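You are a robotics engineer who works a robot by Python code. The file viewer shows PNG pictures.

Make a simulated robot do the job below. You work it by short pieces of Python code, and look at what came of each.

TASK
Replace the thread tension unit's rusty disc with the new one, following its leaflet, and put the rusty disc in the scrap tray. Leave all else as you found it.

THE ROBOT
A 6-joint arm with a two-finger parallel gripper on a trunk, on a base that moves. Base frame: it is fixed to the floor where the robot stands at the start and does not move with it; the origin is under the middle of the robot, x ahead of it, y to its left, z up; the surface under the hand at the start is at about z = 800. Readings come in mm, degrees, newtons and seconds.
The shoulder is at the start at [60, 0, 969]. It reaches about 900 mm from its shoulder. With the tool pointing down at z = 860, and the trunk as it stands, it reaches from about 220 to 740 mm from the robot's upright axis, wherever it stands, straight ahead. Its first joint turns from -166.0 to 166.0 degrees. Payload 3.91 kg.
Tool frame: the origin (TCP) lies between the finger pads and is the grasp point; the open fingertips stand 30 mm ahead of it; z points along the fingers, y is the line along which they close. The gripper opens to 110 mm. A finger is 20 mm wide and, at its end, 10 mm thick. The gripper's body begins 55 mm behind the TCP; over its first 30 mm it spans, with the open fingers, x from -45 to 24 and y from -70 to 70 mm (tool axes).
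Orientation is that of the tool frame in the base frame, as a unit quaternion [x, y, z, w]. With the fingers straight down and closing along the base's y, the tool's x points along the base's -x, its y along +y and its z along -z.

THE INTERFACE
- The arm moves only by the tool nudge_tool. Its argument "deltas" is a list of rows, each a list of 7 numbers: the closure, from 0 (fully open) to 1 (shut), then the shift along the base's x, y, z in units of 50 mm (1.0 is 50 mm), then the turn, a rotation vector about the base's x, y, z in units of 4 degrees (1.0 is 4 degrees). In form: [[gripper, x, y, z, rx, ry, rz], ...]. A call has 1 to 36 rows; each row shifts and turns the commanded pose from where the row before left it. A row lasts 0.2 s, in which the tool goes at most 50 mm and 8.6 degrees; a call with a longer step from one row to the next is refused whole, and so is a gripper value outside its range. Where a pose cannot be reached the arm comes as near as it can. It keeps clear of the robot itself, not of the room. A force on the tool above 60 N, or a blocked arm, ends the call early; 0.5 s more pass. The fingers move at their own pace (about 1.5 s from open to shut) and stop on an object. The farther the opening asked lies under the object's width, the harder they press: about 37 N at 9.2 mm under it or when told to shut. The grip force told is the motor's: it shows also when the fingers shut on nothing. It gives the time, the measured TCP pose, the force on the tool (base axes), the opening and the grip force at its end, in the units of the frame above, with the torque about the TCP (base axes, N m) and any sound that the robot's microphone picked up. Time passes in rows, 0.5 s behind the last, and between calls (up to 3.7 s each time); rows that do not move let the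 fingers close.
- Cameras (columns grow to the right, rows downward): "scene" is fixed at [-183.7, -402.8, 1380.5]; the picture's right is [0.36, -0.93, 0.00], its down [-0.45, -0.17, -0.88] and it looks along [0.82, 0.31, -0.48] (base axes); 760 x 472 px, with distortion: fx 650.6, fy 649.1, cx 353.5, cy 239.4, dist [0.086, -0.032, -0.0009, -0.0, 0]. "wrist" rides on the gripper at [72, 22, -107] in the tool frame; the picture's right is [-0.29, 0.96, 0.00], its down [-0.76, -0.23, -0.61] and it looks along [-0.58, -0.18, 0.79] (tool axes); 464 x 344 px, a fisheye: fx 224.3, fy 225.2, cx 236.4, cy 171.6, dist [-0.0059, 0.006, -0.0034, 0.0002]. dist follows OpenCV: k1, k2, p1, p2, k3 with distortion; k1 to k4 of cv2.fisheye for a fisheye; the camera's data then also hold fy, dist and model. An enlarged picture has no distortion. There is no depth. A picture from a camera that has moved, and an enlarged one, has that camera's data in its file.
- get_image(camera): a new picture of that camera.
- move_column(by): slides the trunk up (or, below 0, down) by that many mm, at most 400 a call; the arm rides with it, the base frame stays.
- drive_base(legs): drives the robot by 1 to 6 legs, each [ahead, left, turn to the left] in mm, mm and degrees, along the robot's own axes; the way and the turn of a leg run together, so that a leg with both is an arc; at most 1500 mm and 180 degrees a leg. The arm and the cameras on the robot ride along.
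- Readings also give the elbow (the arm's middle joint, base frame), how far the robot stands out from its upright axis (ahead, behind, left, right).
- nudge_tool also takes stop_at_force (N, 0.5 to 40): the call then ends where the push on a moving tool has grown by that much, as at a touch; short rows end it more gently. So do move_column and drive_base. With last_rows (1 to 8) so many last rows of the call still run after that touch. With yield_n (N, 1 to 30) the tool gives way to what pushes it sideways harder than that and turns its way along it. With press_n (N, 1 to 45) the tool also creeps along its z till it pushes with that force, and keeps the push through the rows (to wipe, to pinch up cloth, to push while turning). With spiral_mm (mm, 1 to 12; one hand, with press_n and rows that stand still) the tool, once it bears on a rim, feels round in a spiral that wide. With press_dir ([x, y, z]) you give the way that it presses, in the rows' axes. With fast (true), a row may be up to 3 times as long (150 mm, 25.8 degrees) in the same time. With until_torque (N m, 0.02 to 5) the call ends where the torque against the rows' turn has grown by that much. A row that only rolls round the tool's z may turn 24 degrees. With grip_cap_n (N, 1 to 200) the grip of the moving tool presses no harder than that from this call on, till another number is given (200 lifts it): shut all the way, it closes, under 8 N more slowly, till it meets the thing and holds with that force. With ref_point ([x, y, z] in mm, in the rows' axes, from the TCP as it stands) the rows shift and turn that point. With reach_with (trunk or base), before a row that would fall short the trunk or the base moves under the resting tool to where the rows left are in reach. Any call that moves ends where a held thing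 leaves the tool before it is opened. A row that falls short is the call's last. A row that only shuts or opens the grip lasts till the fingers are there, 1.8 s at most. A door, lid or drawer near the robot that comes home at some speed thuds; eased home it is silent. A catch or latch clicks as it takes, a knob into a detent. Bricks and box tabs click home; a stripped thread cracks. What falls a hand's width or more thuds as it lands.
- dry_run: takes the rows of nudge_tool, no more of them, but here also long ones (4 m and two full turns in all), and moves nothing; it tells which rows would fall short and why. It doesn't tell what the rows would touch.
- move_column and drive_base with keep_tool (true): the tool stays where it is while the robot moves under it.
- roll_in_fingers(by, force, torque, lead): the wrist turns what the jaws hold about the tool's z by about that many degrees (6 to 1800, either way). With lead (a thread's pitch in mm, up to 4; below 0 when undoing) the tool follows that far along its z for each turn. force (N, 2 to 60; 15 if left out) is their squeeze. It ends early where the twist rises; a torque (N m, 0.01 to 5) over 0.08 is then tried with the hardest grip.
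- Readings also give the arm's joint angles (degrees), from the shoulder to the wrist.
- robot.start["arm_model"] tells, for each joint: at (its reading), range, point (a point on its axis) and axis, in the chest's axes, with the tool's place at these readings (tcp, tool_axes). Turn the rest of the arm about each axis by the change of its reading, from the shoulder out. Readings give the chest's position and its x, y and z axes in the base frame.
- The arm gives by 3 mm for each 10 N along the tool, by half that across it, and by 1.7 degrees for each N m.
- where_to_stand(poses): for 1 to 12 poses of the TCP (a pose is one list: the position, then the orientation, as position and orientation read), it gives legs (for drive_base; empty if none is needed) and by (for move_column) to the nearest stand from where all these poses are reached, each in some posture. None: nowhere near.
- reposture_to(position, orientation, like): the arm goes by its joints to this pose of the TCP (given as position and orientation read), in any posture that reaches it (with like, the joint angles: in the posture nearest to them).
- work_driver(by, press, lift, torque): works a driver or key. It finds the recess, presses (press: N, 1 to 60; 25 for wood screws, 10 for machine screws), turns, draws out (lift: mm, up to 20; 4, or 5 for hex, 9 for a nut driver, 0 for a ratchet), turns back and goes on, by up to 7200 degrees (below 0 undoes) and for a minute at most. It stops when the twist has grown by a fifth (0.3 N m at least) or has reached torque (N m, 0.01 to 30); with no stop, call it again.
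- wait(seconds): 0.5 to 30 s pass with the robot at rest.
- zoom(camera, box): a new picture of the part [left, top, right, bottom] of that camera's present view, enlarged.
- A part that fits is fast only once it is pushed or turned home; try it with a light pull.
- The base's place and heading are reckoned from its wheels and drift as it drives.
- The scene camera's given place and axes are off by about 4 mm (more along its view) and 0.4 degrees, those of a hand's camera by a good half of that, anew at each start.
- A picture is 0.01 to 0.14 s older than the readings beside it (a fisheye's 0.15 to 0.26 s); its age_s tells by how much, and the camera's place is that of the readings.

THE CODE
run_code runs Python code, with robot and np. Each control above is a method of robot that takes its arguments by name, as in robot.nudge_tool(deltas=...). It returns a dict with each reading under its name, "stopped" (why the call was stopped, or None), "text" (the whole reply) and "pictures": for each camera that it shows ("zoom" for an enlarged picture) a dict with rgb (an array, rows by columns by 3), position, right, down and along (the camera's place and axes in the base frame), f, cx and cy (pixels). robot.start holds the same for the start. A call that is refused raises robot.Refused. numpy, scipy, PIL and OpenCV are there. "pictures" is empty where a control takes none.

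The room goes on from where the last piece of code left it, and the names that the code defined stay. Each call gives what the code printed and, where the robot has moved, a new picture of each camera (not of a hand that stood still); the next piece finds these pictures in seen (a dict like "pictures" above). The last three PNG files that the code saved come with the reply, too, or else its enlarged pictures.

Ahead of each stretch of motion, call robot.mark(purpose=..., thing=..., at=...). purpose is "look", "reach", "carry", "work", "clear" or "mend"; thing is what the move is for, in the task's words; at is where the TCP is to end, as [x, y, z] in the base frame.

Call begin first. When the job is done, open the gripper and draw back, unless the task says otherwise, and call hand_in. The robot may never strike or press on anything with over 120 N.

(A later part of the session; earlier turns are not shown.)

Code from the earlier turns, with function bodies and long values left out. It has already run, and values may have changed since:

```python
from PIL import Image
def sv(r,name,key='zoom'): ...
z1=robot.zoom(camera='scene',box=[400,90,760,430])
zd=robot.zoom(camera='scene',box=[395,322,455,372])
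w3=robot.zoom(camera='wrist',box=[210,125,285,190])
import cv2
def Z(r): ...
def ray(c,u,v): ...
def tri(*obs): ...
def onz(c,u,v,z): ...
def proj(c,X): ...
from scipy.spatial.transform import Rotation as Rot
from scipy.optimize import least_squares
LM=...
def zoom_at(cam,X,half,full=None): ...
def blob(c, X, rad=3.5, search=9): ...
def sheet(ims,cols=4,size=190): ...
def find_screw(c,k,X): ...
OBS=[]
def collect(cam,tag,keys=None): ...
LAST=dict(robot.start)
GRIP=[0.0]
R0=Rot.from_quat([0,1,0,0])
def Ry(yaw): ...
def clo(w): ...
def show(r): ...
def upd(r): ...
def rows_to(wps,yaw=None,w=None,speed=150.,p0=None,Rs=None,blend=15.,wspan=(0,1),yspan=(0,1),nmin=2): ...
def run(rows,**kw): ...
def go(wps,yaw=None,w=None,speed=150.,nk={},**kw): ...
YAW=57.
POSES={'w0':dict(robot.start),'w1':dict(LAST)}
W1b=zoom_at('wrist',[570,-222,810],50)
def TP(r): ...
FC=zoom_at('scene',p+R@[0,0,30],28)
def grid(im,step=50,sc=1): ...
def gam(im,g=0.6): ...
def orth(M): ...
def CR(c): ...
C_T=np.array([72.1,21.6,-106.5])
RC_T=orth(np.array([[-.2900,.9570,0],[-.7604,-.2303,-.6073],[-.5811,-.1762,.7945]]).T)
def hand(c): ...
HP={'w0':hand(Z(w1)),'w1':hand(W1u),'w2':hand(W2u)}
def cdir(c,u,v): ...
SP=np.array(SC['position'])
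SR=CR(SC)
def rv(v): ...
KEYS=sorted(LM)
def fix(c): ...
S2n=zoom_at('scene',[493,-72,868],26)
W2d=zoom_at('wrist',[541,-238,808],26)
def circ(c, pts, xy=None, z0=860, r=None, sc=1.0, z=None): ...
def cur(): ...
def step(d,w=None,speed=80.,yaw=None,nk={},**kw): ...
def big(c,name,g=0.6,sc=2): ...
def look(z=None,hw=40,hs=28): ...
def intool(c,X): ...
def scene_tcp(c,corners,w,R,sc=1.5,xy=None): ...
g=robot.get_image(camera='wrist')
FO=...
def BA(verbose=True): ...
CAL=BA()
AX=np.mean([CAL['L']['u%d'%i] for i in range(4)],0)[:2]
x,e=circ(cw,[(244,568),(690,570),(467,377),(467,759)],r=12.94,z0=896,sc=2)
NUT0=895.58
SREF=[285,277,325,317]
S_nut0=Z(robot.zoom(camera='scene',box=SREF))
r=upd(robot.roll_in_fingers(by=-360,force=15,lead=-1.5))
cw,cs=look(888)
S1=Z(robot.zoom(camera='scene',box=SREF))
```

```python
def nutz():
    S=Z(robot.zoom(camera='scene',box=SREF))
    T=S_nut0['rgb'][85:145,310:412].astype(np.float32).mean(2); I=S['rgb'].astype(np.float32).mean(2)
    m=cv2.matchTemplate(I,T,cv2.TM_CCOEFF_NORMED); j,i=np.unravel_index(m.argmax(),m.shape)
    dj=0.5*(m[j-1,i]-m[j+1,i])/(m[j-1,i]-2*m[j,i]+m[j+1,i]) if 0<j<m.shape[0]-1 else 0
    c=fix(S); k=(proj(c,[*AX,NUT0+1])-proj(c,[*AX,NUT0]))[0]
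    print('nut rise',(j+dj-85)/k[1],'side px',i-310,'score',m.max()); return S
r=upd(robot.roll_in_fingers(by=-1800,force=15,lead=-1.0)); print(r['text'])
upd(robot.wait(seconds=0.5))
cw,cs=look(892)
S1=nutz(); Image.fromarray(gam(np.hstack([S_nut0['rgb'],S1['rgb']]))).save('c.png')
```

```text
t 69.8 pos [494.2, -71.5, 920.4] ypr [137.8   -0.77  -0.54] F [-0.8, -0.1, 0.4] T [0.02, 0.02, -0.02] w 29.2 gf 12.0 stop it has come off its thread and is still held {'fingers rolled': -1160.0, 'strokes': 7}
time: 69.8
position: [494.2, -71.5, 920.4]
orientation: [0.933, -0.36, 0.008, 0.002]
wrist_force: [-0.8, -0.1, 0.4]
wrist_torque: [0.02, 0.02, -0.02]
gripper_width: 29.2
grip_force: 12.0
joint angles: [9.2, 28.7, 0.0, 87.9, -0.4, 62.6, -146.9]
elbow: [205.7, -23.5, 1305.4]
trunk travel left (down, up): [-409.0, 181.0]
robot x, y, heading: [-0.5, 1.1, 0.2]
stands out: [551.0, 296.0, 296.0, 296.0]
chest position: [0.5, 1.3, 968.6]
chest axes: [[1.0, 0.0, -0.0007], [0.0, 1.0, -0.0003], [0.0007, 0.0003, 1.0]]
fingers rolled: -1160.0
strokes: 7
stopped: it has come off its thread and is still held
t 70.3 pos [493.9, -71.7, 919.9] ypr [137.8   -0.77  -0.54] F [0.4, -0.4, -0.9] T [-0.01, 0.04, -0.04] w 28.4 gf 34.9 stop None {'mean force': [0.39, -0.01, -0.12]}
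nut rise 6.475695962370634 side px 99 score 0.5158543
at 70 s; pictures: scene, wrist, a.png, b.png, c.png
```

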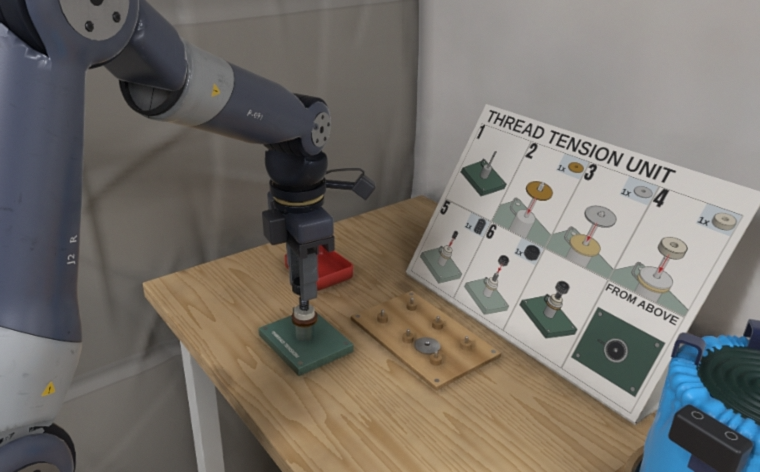

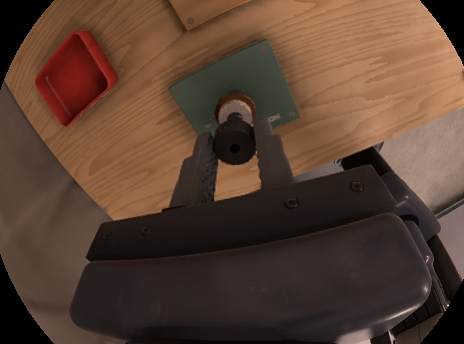

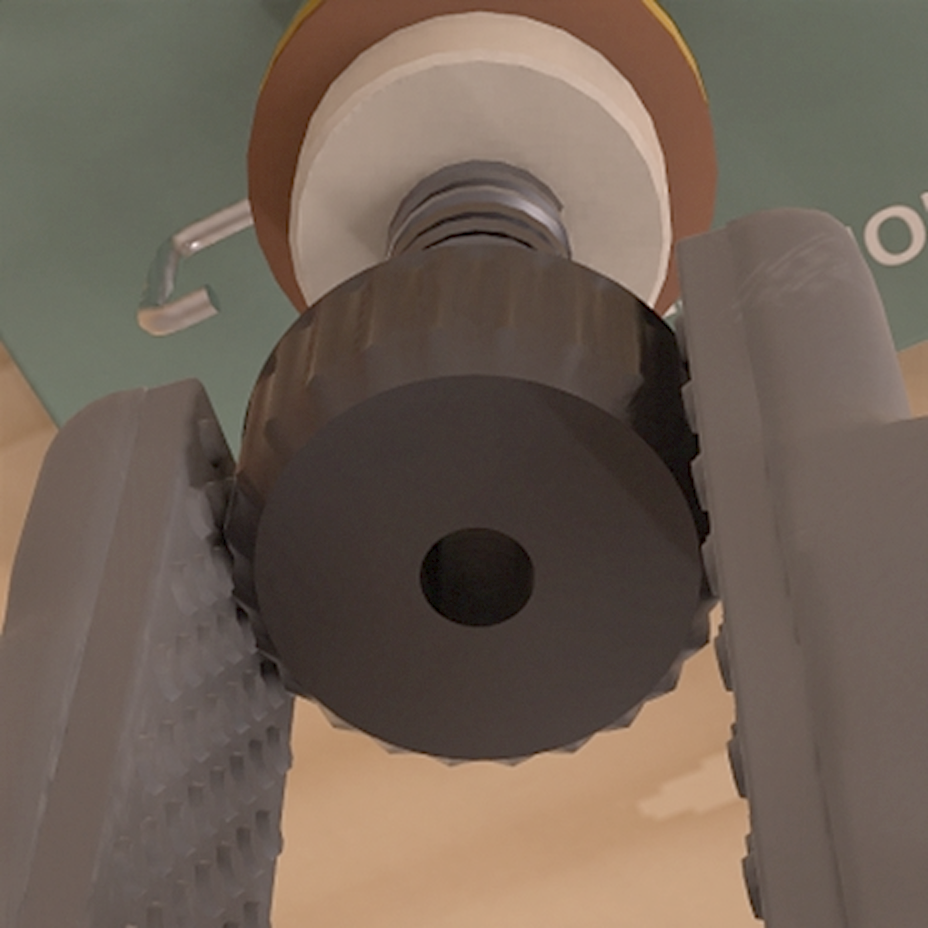

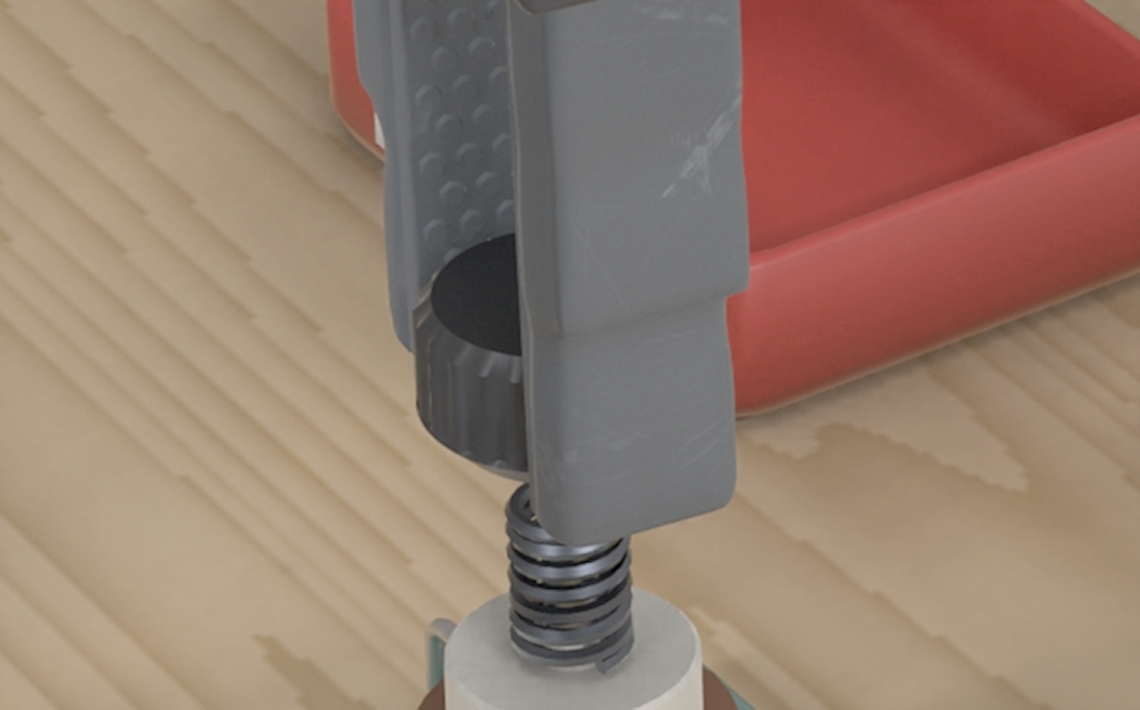

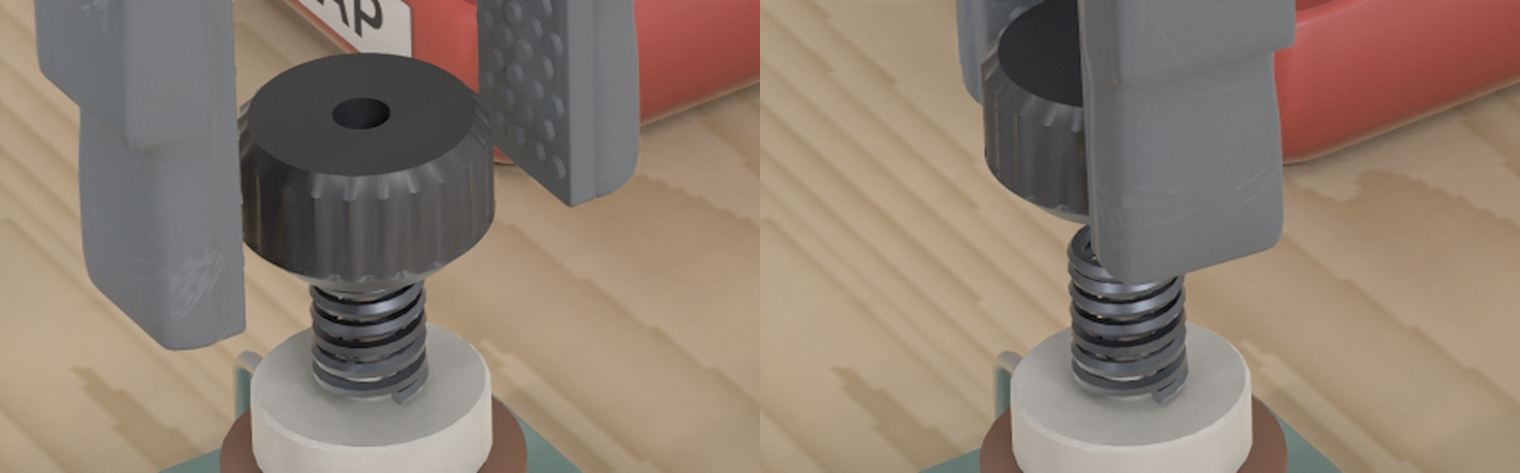

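```python
x,e=circ(cw,[(256,567),(701,570),(478,374),(478,757)],r=12.94,z0=905,sc=2); print(x,e,intool(cw,x)); NUT_T=intool(cw,x)
POSES['w4']=dict(LAST); HP['w4']=((cw['hand'][0]+np.array(LAST['position']))/2,cw['hand'][1]); collect('wrist','w4')
CAL=BA()
for k in KEYS: LM[k]=CAL['L'][k].copy()
AX=np.mean([CAL['L']['u%d'%i] for i in range(4)],0)[:2]; print(AX)
for t in HP: print(t,HP[t][0]+CAL['dp'][t][:3])
def fixt(c,t):
    c=dict(c); hp=HP[t][0]+CAL['dp'][t][:3]; hR=rv(CAL['dp'][t][3:])@HP[t][1]
    R=hR@RC_T@rv(CAL['wr']); c['hand']=(hp,hR); c['position']=hp+hR@(C_T+CAL['wt']); c['right'],c['down'],c['along']=R.T; return c
SB=Z(robot.zoom(camera='scene',box=[368,292,452,346])); big(SB,'a.png',0.8)
big(W1b,'b.png',0.8)
```

```text
[492.41 -72.21 903.21  12.94] 0.04 [-0.03  0.06 14.48]
wrist b0 [ 571.44 -121.    807.65] 0.96 3.43 0.03 True
wrist u0 [495.43  -4.13 813.78] 0.45 3.26 0.59 False
wrist u1 [438.51 -91.59 813.77] 0.96 3.41 0.05 True
wrist u2 [ 499.29 -131.19  813.78] 0.97 3.41 0.03 True
wrist u3 [549.49 -54.29 813.78] 0.97 3.4 0.04 True
wrist w0 -1 1 [-0.54 -0.14  0.17]
scene w0 -1 1 [-0.23 -0.23 -0.1 ]
wrist w3 -1 -1 [0.35 0.07 0.05]
cost 28.807906690364053 239
{'wt': array([ 0.52,  1.7 , -3.43]), 'wr': array([ 0.01, -0.13, -0.08]), 'st': array([ 9.06,  2.85, -6.48]), 'sr': array([ 0.24, -0.03, -0.49]), 'fg': array([ 9.8 ,  0.94, 30.02]), 'L': {'b0': array([ 573.12, -121.09,  807.46]), 'b1': array([ 477.65, -267.18,  807.44]), 'b2': array([ 564.95, -324.13,  807.44]), 'b3': array([ 660.56, -178.06,  807.44]), 'u0': array([488.58, -12.03, 813.53]), 'u1': array([436.97, -91.  , 813.53]), 'u2': array([ 499.17, -131.56,  813.54]), 'u3': array([550.63, -52.63, 813.53])}, 'dp': {'l1': array([ 1.6 ,  0.34, -0.76,  0.02,  0.06, -0.05]), 'l2': array([ 0.26,  0.06,  0.96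, -0.02, -0.08, -0.37]), 'w0': array([-0.37,  0.85, -0.2 ,  0.  , -0.02, -0.02]), 'w1': array([ 0.13, -0.34, -0.12, -0.  , -0.01,  0.01]), 'w2': array([ 0.3 , -0.75,  0.02, -0.  ,  0.01, -0.01]), 'w3': array([-0.29, -0.33, -0.05, -0.02,  0.06, -0.01]), 'w4': array([ 0.07,  0.64,  0.43,  0.03, -0.02,  0.02])}}
sd [0.24 0.22 0.42 0.06 0.08 0.06 1.62 1.32 1.13 0.05 0.09 0.05 0.06 0.08 0.3  0.39 0.36 0.57 0.45 0.54 0.57]
[493.84 -71.81]
w0 [ 469.52   29.8  1126.1 ]
w1 [ 485.08  -42.92 1025.33]
w2 [492.77 -71.72 938.44]
w3 [493.92 -71.8  909.46]
l1 [ 486.55  -42.24 1024.69]
l2 [492.72 -70.92 939.38]
w4 [493.19 -71.23 919.23]
at 70 s; pictures: a.png, b.png
```

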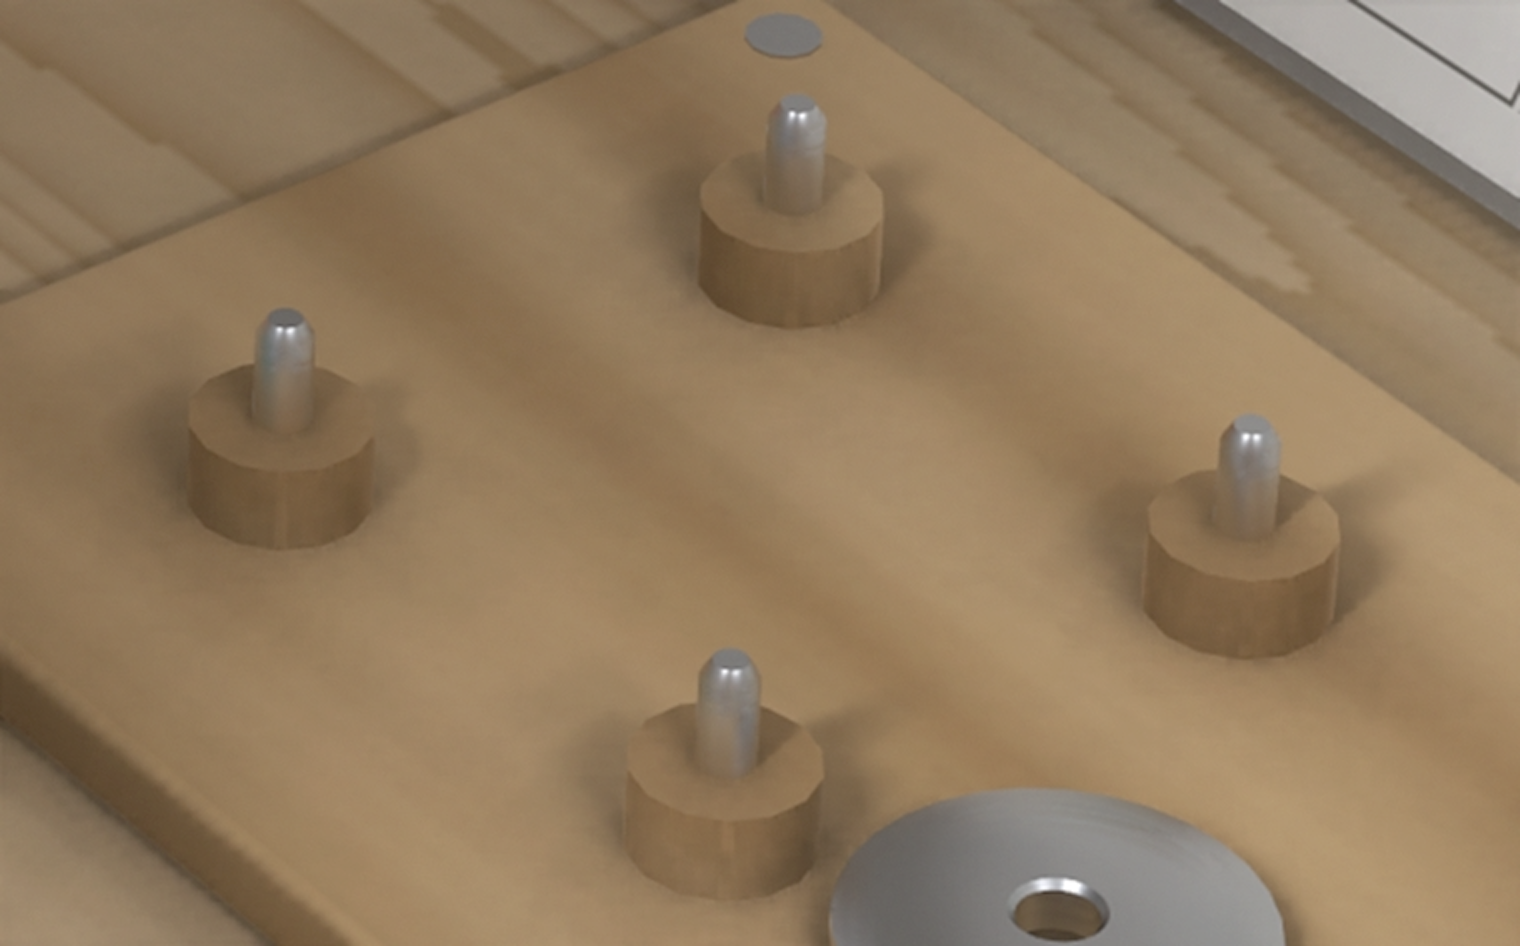

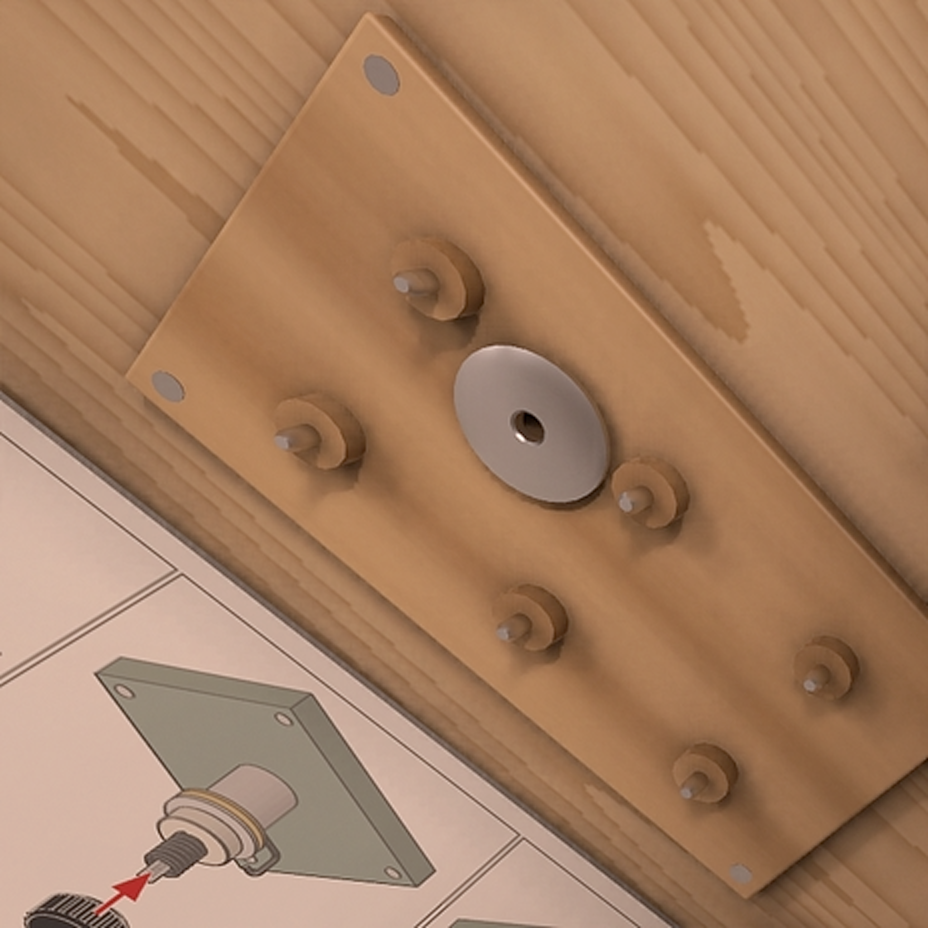

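```python
def h(u,v,sc=2): return ((u+.5)/sc-.5,(v+.5)/sc-.5)
s=fix(SB); w=fixt(W1b,'l1'); PEG={}
for k,a,b in [('n+',(285.5,317),(809.5,686)),('f+',(797,103),(686.5,793)),('f0',(1251,423),(504,633.5)),('n0',(730,658),(626.5,505))]:
    PEG[k],e=tri((s,*h(*a)),(w,*h(*b))); print(k,PEG[k],e)
print('n0 3',tri((s,*h(730,658)),(w,*h(626.5,505)),(fixt(W2d,'l2'),*h(755.5,815))))
print('boss top',circ(s,[(190,415),(375,415),(283,469)],PEG['n+'][:2],815,sc=2))
print('boss bot',circ(s,[(189,495),(373,495),(283,548)],PEG['n+'][:2],808,sc=2))
print('pin',circ(s,[(253,415),(314,415),(283,434)],PEG['n+'][:2],815,sc=2))
DISC,e=tri((s,*h(1058,909)),(w,*h(526.5,427)),(fixt(W2d,'l2'),*h(568.5,573))); print('disc',DISC,e)
print('hole',circ(s,[(1007,909),(1109,910),(1058,877),(1058,941)],z=DISC[2],sc=2))
print('rim top',circ(fix(zd),[(277,216),(523,222),(400,143),(400,295)],DISC[:2],810))
print('rim bot',circ(fix(zd),[(277,226),(523,232),(400,305)],DISC[:2],810))
# tray rim corners
t=fixt(Z(w3),'w0'); s1=fix(Z(z1))
print('label',tri((fix(FC),427,250),(t,171,141)),tri((fix(FC),265,119),(t,331,181)))
for z in (824,): print([onz(t,u,v,z) for u,v in [(110,140),(380,200),(312,366),(67,310)]])
# leaflet
print('leaf',onz(s1,283,257,800),onz(s1,590,462,800))
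print(tri((s1,438,293),(w,*h(94,674))) )
print([onz(w,*h(u,v),800) for u,v in [(0,392),(680,922)]])
```

```text
n+ [ 577.26 -158.55  825.48] [0.03, 0.03]
f+ [ 624.14 -189.16  825.43] [0.13, 0.13]
f0 [ 592.37 -237.76  825.34] [0.26, 0.26]
n0 [ 545.47 -207.14  825.34] [0.11, 0.11]
n0 3 (array([ 545.47, -207.19,  825.4 ]), [0.05, 0.18, 0.13])
boss top (array([ 577.28, -158.61,  815.51,    7.81]), 0.0)
boss bot (array([ 577.31, -158.7 ,  807.4 ,    7.8 ]), 0.0)
pin (array([ 577.31, -158.7 ,  815.37,    2.58]), 0.0)
disc [ 540.23 -236.74  812.51] [0.01, 0.13, 0.14]
hole (array([ 540.22, -236.73,  812.51,    4.1 ]), 0.04)
Traceback (most recent call last):
  File "code20", line 12, in <module>
    print('rim top',circ(fix(zd),[(277,216),(523,222),(400,143),(400,295)],DISC[:2],810))
                         ~~~^^^^
  File "code10", line 56, in fix
    if np.allclose(c['position'],SP,atol=1): R=SR@rv(CAL['sr']); p=SP+CAL['st']
                   ~^^^^^^^^^^^^
KeyError: 'position'
at 70 s; pictures: none, as the robot has not moved
```

```python
print('rim top',circ(fix(Z(zd)),[(277,216),(523,222),(400,143),(400,295)],DISC[:2],810))
print('rim bot',circ(fix(Z(zd)),[(277,226),(523,232),(400,305)],DISC[:2],810))
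t=fixt(Z(w3),'w0'); s1=fix(Z(z1))
print('label',tri((fix(FC),427,250),(t,171,141)),tri((fix(FC),265,119),(t,331,181)))
for z in (824,): print([onz(t,u,v,z) for u,v in [(110,140),(380,200),(312,366),(67,310)]])
print('leaf',onz(s1,283,257,800),onz(s1,590,462,800))
print(tri((s1,424,298),(w,*h(94,674))), tri((s1,361,272),(w,*h(418,886))) )
print([onz(w,*h(u,v),800) for u,v in [(0,392),(680,922)]])
```

```text
rim top (array([ 540.24, -236.79,  810.82,   18.09]), 0.01)
rim bot (array([ 540.27, -236.9 ,  809.  ,   18.09]), 0.0)
label (array([626.4 , -14.71, 819.4 ]), [0.09, 0.09]) (array([659.01,  35.67, 819.23]), [0.19, 0.19])
[array([617.26, -34.15, 824.  ]), array([668.74,  51.12, 824.  ]), array([737.07,  10.26, 824.  ]), array([683.08, -73.15, 824.  ])]
leaf [ 725.5  -152.85  800.  ] [ 498.87 -502.62  800.  ]
(array([ 633.94, -330.25,  842.51]), [1.2, 1.2]) (array([ 676.02, -257.44,  835.53]), [2.54, 2.54])
[array([ 585.55, -371.11,  800.  ]), array([ 693.49, -198.78,  800.  ])]
at 70 s; pictures: none, as the robot has not moved
```

```python
import io,contextlib
EST=[HP['w4'][0]+CAL['dp']['w4'][:3]]
def locate(tag=None,verbose=False):
    full=robot.get_image(camera='wrist')['pictures']['wrist']; hp,hR=hand(full); hp=(hp+np.array(LAST['position']))/2
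    ob=[]
    for k in KEYS:
        c=zoom_at('wrist',LM[k],28,full)
        if c is None: continue
        c=fix(c); P,sc,R,rms,v=find_screw(c,k,LM[k])
        if sc>0.88 and rms<0.085 and abs(R-3.5)<0.15:
            d=np.linalg.solve(CR(c),P-c['position']); ob.append((k,d/np.linalg.norm(d)))
    Rw=RC_T@rv(CAL['wr']); pw=C_T+CAL['wt']
    def res(x):
        p=hp+x[:3]; R=rv(x[3:])@hR; o=list(x[:3]/0.7)+list(x[3:]/0.05)
        for k,d in ob: o+=list(np.cross(np.linalg.solve(R@Rw,LM[k]-p-R@pw),d)/0.08)
        return o
    s=least_squares(res,np.zeros(6)); sd=np.sqrt(np.diag(np.linalg.inv(s.jac.T@s.jac)))
    p=hp+s.x[:3]; R=rv(s.x[3:])@hR
    print('located',p,'sd',sd[:3],'ypr',(Rot.from_matrix(R)*R0.inv()).as_euler('zyx',degrees=True),[k for k,_ in ob],'cost',round(s.cost,1),'tip',p+R@[0,0,30])
    if tag:
        HP[tag]=(hp,hR); OBS.extend(dict(cam='wrist',tag=tag,k=k,d=d) for k,d in ob)
    EST[:]=[p,R]; return p,R
def fixe(c):
    c=dict(c); hp,hR=EST; R=hR@RC_T@rv(CAL['wr']); c['hand']=(hp,hR); c['position']=hp+hR@(C_T+CAL['wt']); c['right'],c['down'],c['along']=R.T; return c
def still(n=2,g=None): return [[GRIP[0] if g is None else g,0,0,0,0,0,0]]*n
def move(wps,yaw=YAW,w=None,speed=150.,nk={},hold=2,**kw):
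    rows=rows_to(wps,yaw,w,speed,p0=EST[0],**kw); rows+=still(hold,rows[-1][0])
    r=run(rows,**nk); EST[0]=np.array(wps[-1],float); return r
GRIP[0]=1.0
P=PEG['f+']; p=EST[0]
robot.mark(purpose='carry',thing='nut to a parking peg',at=[P[0],P[1],844.5])
r=move([[p[0],p[1],945],[P[0],P[1],925],[P[0],P[1],862]],yspan=(0.08,0.85),speed=140,blend=25)
p,R=locate('w5'); print('nut bottom',p+R@(NUT_T+[0,0,14.5]),P)
cw,cs=look(830)
```

```text
t 75.0 pos [624.2, -189.1, 861.6] ypr [57.07  0.1  -0.05] F [0.1, -0.6, 0.2] T [-0.03, 0.02, -0.02] w 28.4 gf 35.2 stop None {'mean force': [0.27, 0.2, 0.28], "joints allow a turn about the tool's z of": [240.0, -90.0]}
located [ 625.07 -190.02  861.12] sd [0.09 0.13 0.18] ypr [57.13  0.14  0.09] ['b0', 'u1', 'u2', 'u3'] cost 3.4 tip [ 625.   -189.98  831.12]
nut bottom [ 624.97 -189.93  832.14] [ 624.14 -189.16  825.43]
at 75 s; pictures: scene, wrist, a.png, b.png
```

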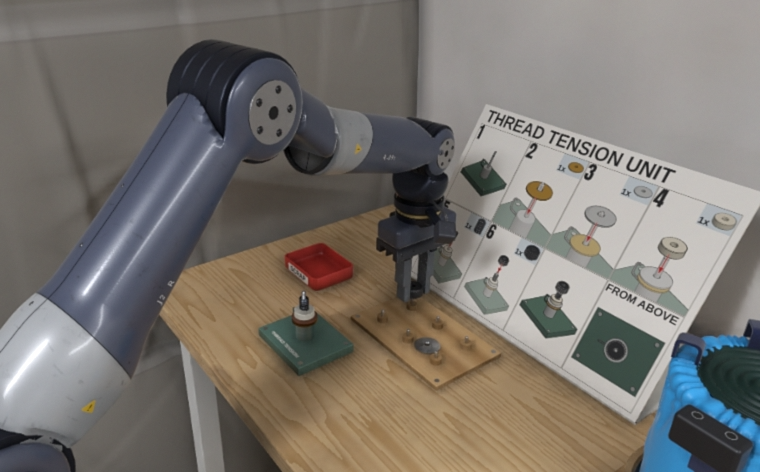

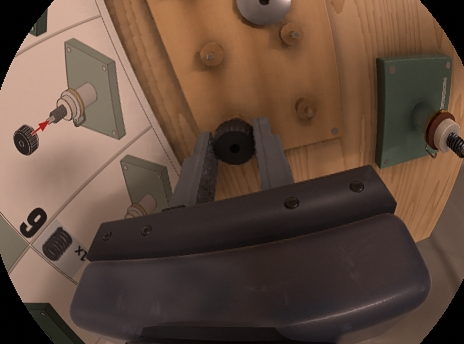

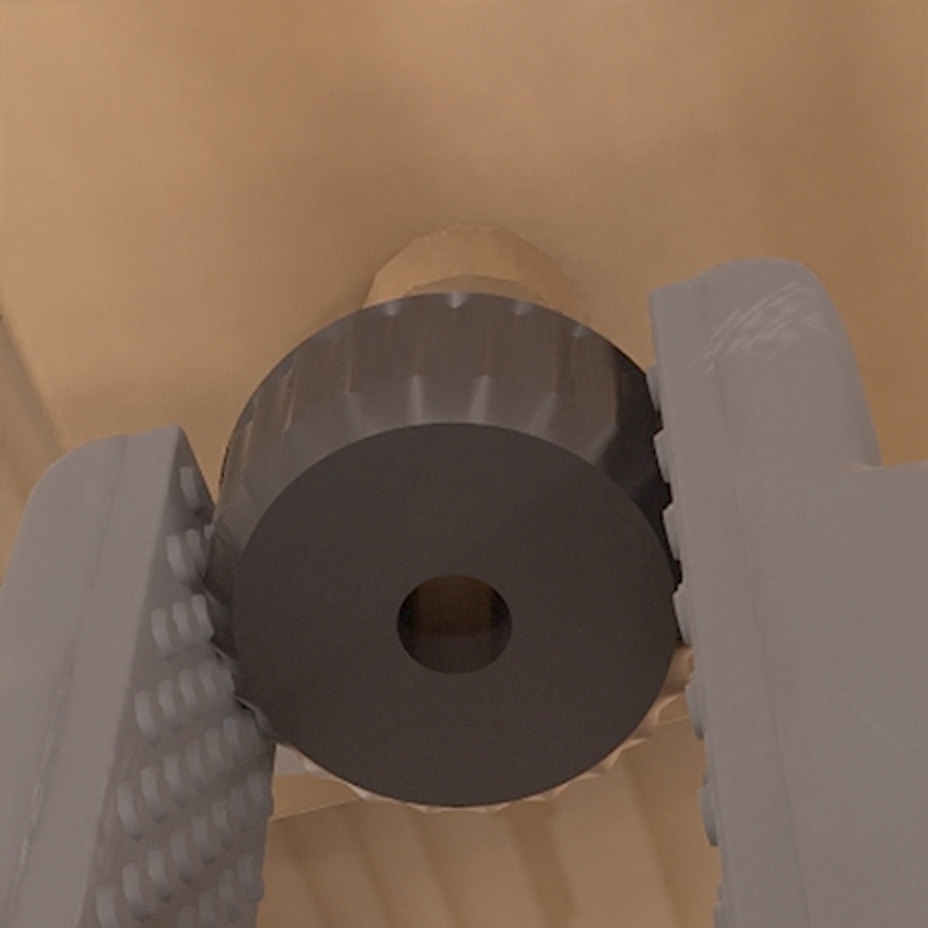

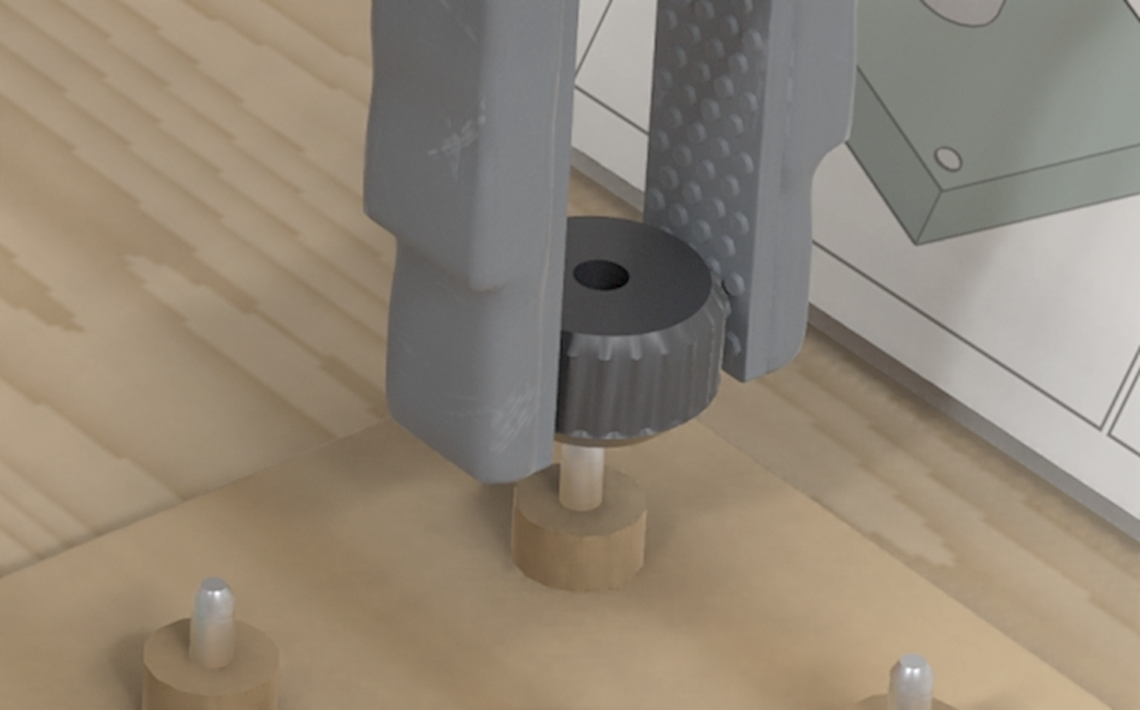

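```python
print('scene nut',circ(cs,[(573,275),(629,275),(601,260),(601,290)],np.array([625,-190.]),846,sc=1.5))
def tiny():
    for n in 'abc': Image.fromarray(np.zeros((4,4,3),np.uint8)).save(n+'.png')
r=move([[P[0],P[1],857],[P[0],P[1],843.8]],yaw=None,speed=20,blend=2,nk=dict(stop_at_force=4))
if r['stopped']: upd(robot.wait(seconds=0.5))
p,R=locate(); print('nut bottom',p+R@(NUT_T+[0,0,14.5]),P)
cw,cs=look(825)
SU=Z(robot.zoom(camera='scene',box=[283,285,327,329])); big(SU,'c.png',0.6,2)
```

```text
scene nut (array([ 625.01, -190.04,  846.88,    3.31]), 0.01)
t 77.4 pos [623.9, -188.9, 846.6] ypr [57.13  0.26 -0.01] F [0.1, 0.7, -0.3] T [0.02, -0.01, -0.01] w 28.4 gf 35.1 stop stopped in row 9: the force on the tool changed by as much as was asked; the commanded pose now lies on the row's line, as far along as the tool got {'mean force': [0.39, -0.17, 3.35], "joints allow a turn about the tool's z of": [240.0, -90.0], 'stopped in row 9': "the force on the tool changed by as much as was asked; the commanded pose now lies on the row's line, as far along as the tool got"}
t 77.9 pos [624.0, -188.9, 846.7] ypr [57.13  0.26 -0.01] F [-0.9, -0.2, -0.4] T [-0.03, -0.01, -0.01] w 28.4 gf 34.8 stop None {'mean force': [-0.05, -0.08, 0.03]}
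located [ 624.33 -189.74  846.81] sd [0.09 0.15 0.19] ypr [57.14  0.12  0.12] ['b0', 'u1', 'u2'] cost 1.0 tip [ 624.27 -189.67  816.81]
nut bottom [ 624.24 -189.62  817.82] [ 624.14 -189.16  825.43]
at 78 s; pictures: scene, wrist, a.png, b.png, c.png
```

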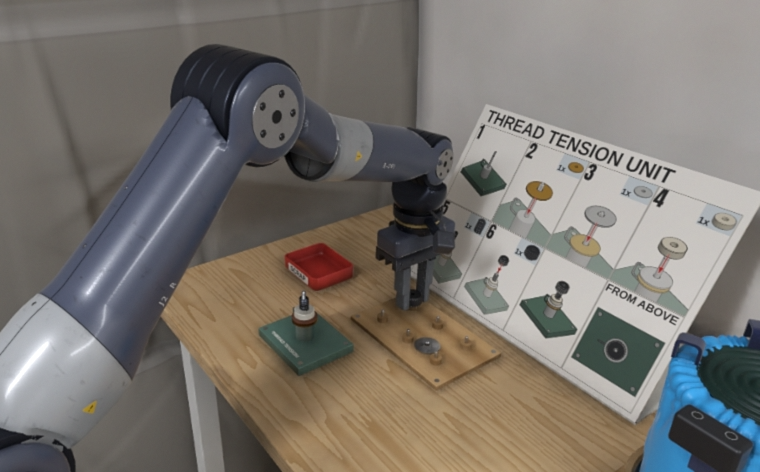

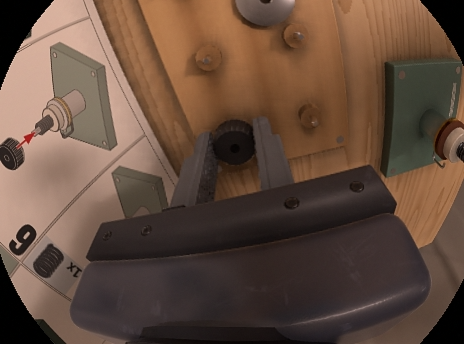

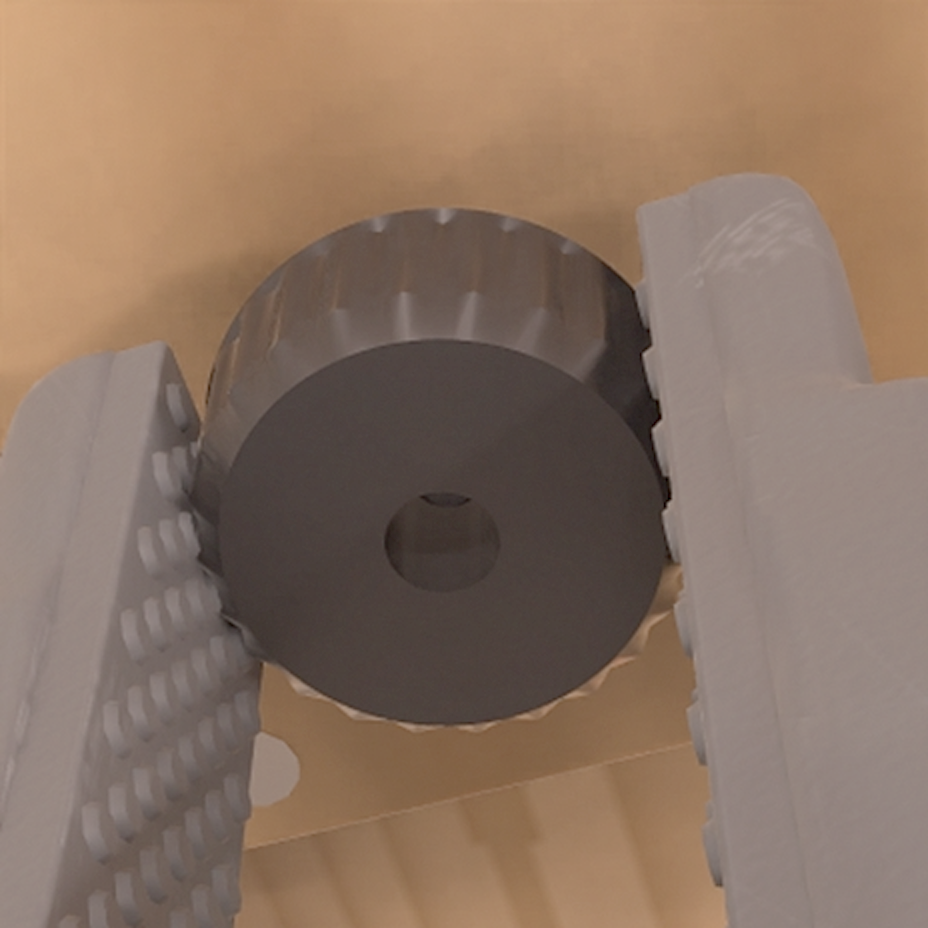

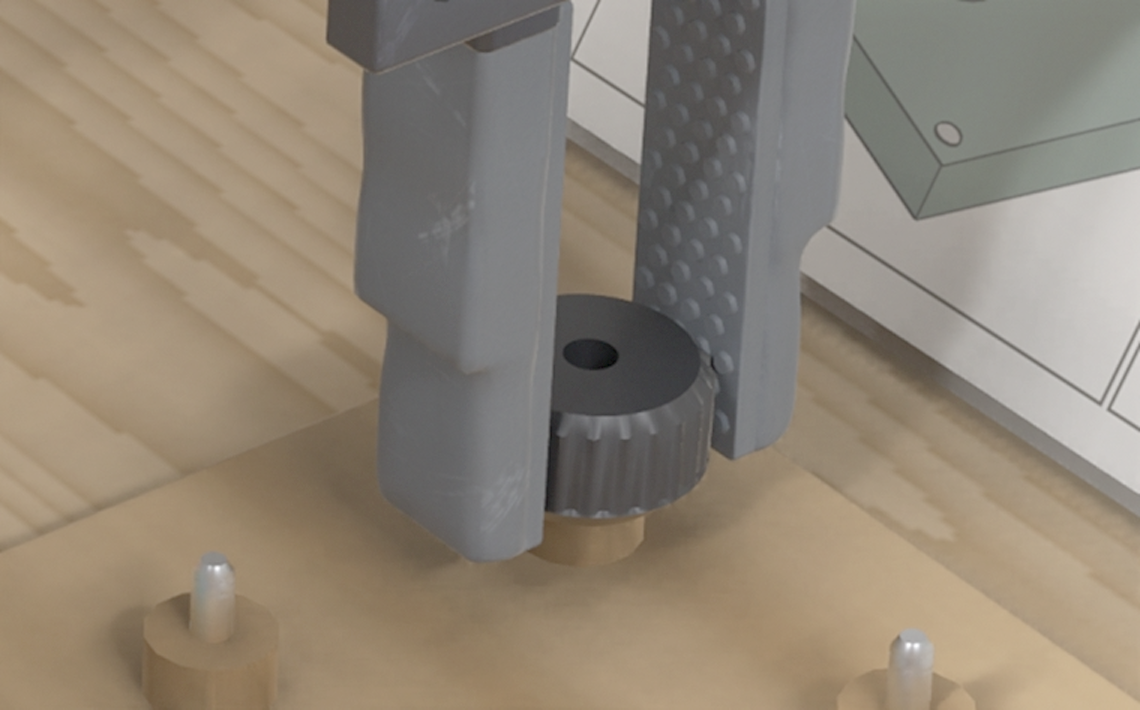

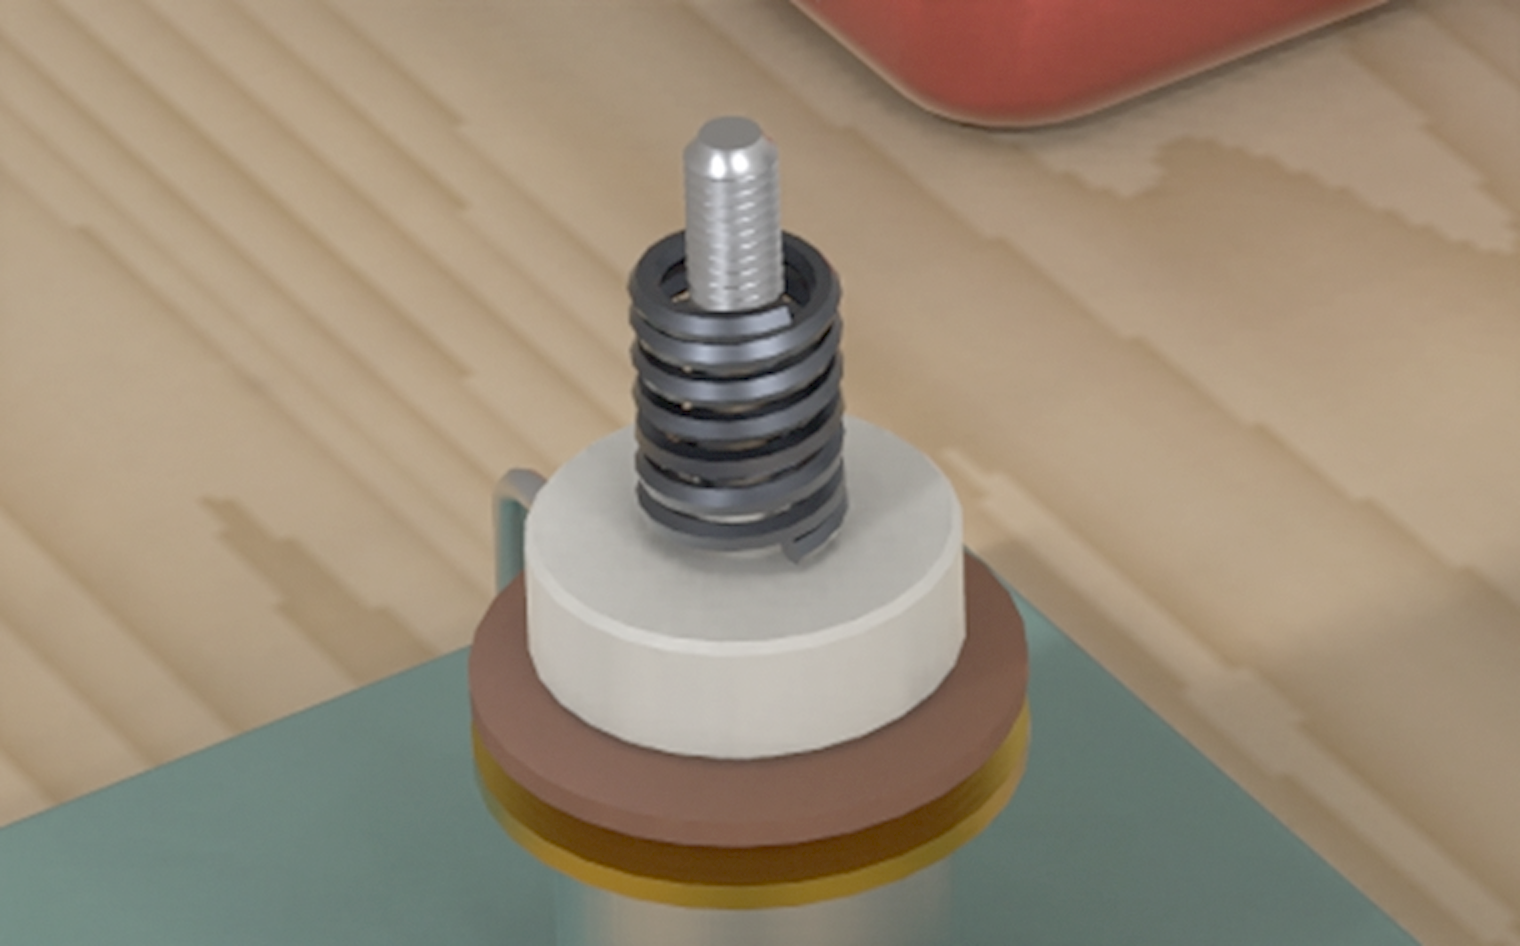

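```python
su=fix(SU)
print('post top',circ(su,[(698,133),(762,132),(730,116),(730,150)],AX,888,sc=2))
print('post cyl',circ(su,[(684,158),(778,157),(731,183)],AX,886,sc=2))
print('spring top',circ(su,[(643,272),(826,270),(735,311)],AX,878,sc=2))
print('wash top',circ(su,[(532,525),(956,520),(744,641)],AX,859,sc=2))
print('rust top',circ(su,[(469,668),(1027,660),(750,824)],AX,848,sc=2))
print('rust bot',circ(su,[(470,691),(1028,683),(750,847)],AX,846,sc=2))
print('brass top',circ(su,[(472,727),(1029,720),(751,884)],AX,843,sc=2))
NUT_PARK=EST[0].copy()
robot.mark(purpose='clear',thing='nut on its parking peg',at=[P[0],P[1],880])
run(still(1,clo(40)))
robot.mark(purpose='reach',thing='spring',at=[AX[0],AX[1],893])
p=EST[0]
r=move([[p[0],p[1],925],[AX[0],AX[1],950],[AX[0],AX[1],915]],w=28,wspan=(0.45,1),speed=150,blend=25)
p,R=locate('w6')
cw,cs=look(878)
```

```text
post top (array([493.86, -71.86, 888.03,   1.99]), 0.03)
post cyl (array([493.87, -71.87, 886.21,   2.97]), 0.0)
spring top (array([493.89, -71.91, 878.53,   5.97]), 0.0)
wash top (array([493.89, -71.91, 858.54,  13.6 ]), 0.0)
rust top (array([493.86, -71.86, 847.5 ,  18.  ]), 0.0)
rust bot (array([493.87, -71.87, 845.72,  18.02]), 0.0)
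brass top (array([493.88, -71.88, 842.83,  18.02]), 0.0)
t 78.4 pos [623.6, -188.4, 846.8] ypr [57.13  0.26 -0.01] F [-0.1, 0.0, 0.7] T [-0.03, 0.02, -0.02] w 40.4 gf 0.1 stop None {'mean force': [-0.08, -0.31, 0.02], "joints allow a turn about the tool's z of": [240.0, -90.0]}
t 81.8 pos [491.7, -71.5, 915.6] ypr [57.13  0.05 -0.16] F [0.8, 0.2, 0.0] T [-0.01, 0.0, 0.01] w 28.3 gf 0.1 stop None {'mean force': [-0.46, -0.05, 0.13], "joints allow a turn about the tool's z of": [230.0, -100.0]}
located [492.2  -70.72 915.94] sd [0.09 0.1  0.18] ypr [57.1  -0.   -0.14] ['b0', 'b3', 'u1', 'u2'] cost 1.9 tip [492.2  -70.79 885.94]
at 82 s; pictures: scene, wrist, a.png, b.png
```

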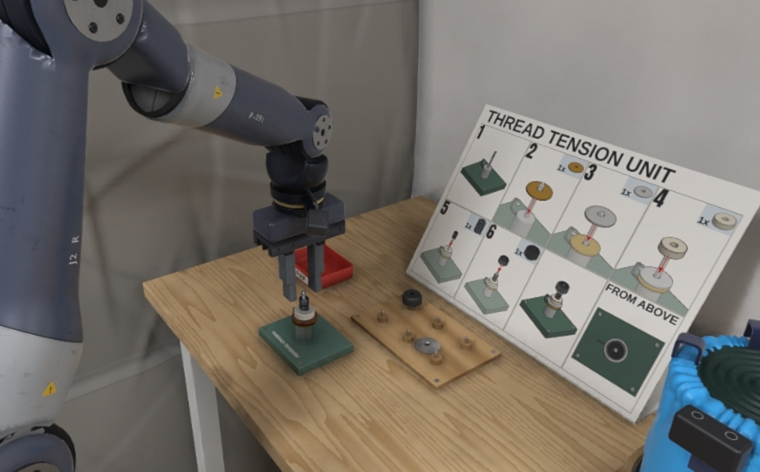

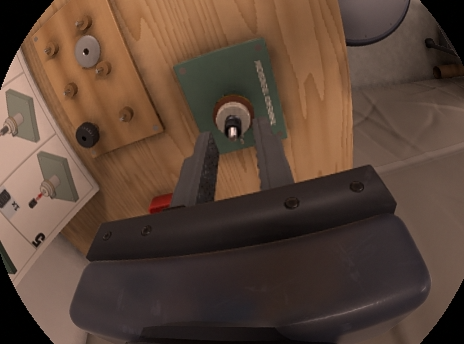

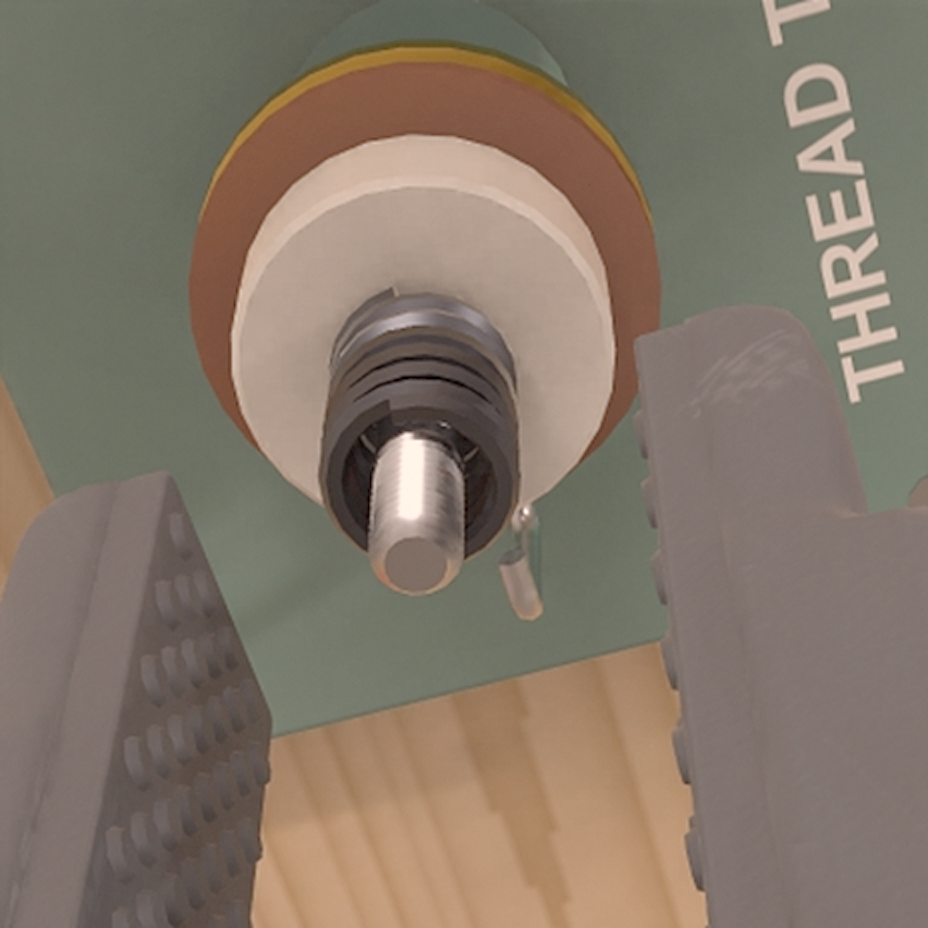

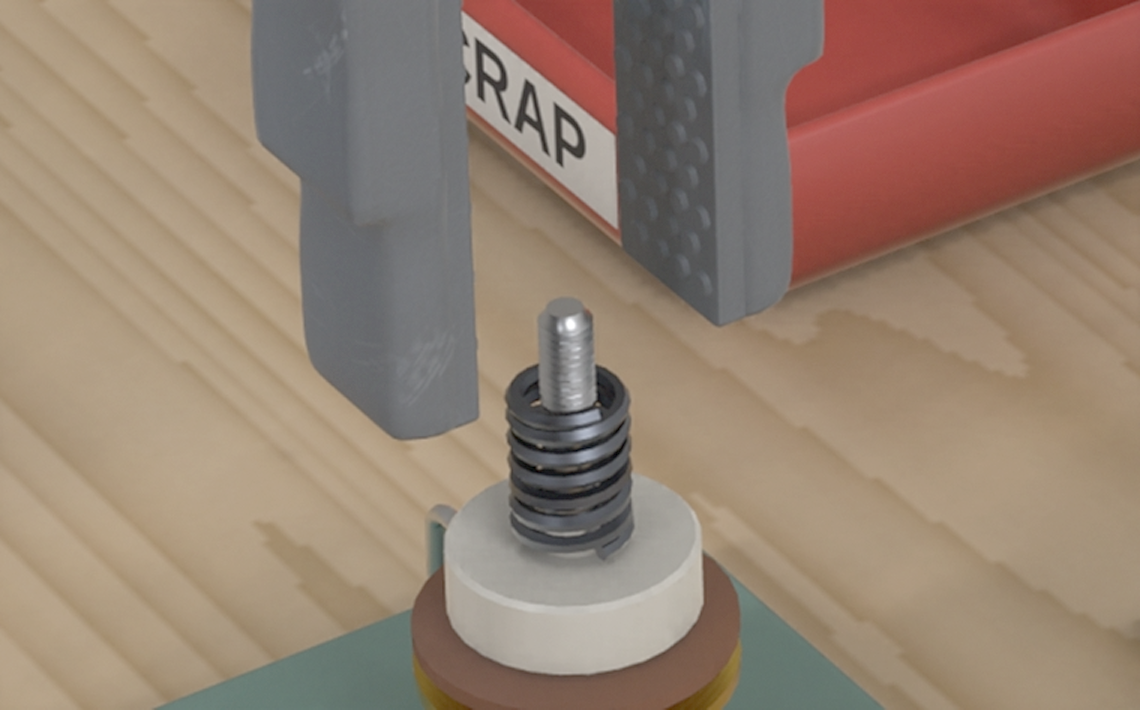

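```python
print('post tip by wrist',onz(fixe(cw),*h(415,565),888.03),AX)
r=move([[AX[0],AX[1],893]],yaw=None,speed=50,w=22)
p,R=locate()
tiny()
```

```text
post tip by wrist [493.82 -71.8  888.03] [493.84 -71.81]
t 83.1 pos [493.9, -73.6, 891.9] ypr [57.23 -0.21 -0.15] F [0.9, -0.3, 0.4] T [0.01, 0.07, 0.02] w 22.5 gf 0.1 stop None {'mean force': [-0.33, 0.26, -0.55], "joints allow a turn about the tool's z of": [240.0, -100.0]}
located [494.06 -73.66 891.93] sd [0.07 0.08 0.12] ypr [57.13 -0.25 -0.06] ['b0', 'b3', 'u0', 'u1', 'u2'] cost 2.7 tip [494.19 -73.69 861.93]
at 83 s; pictures: scene, wrist
```

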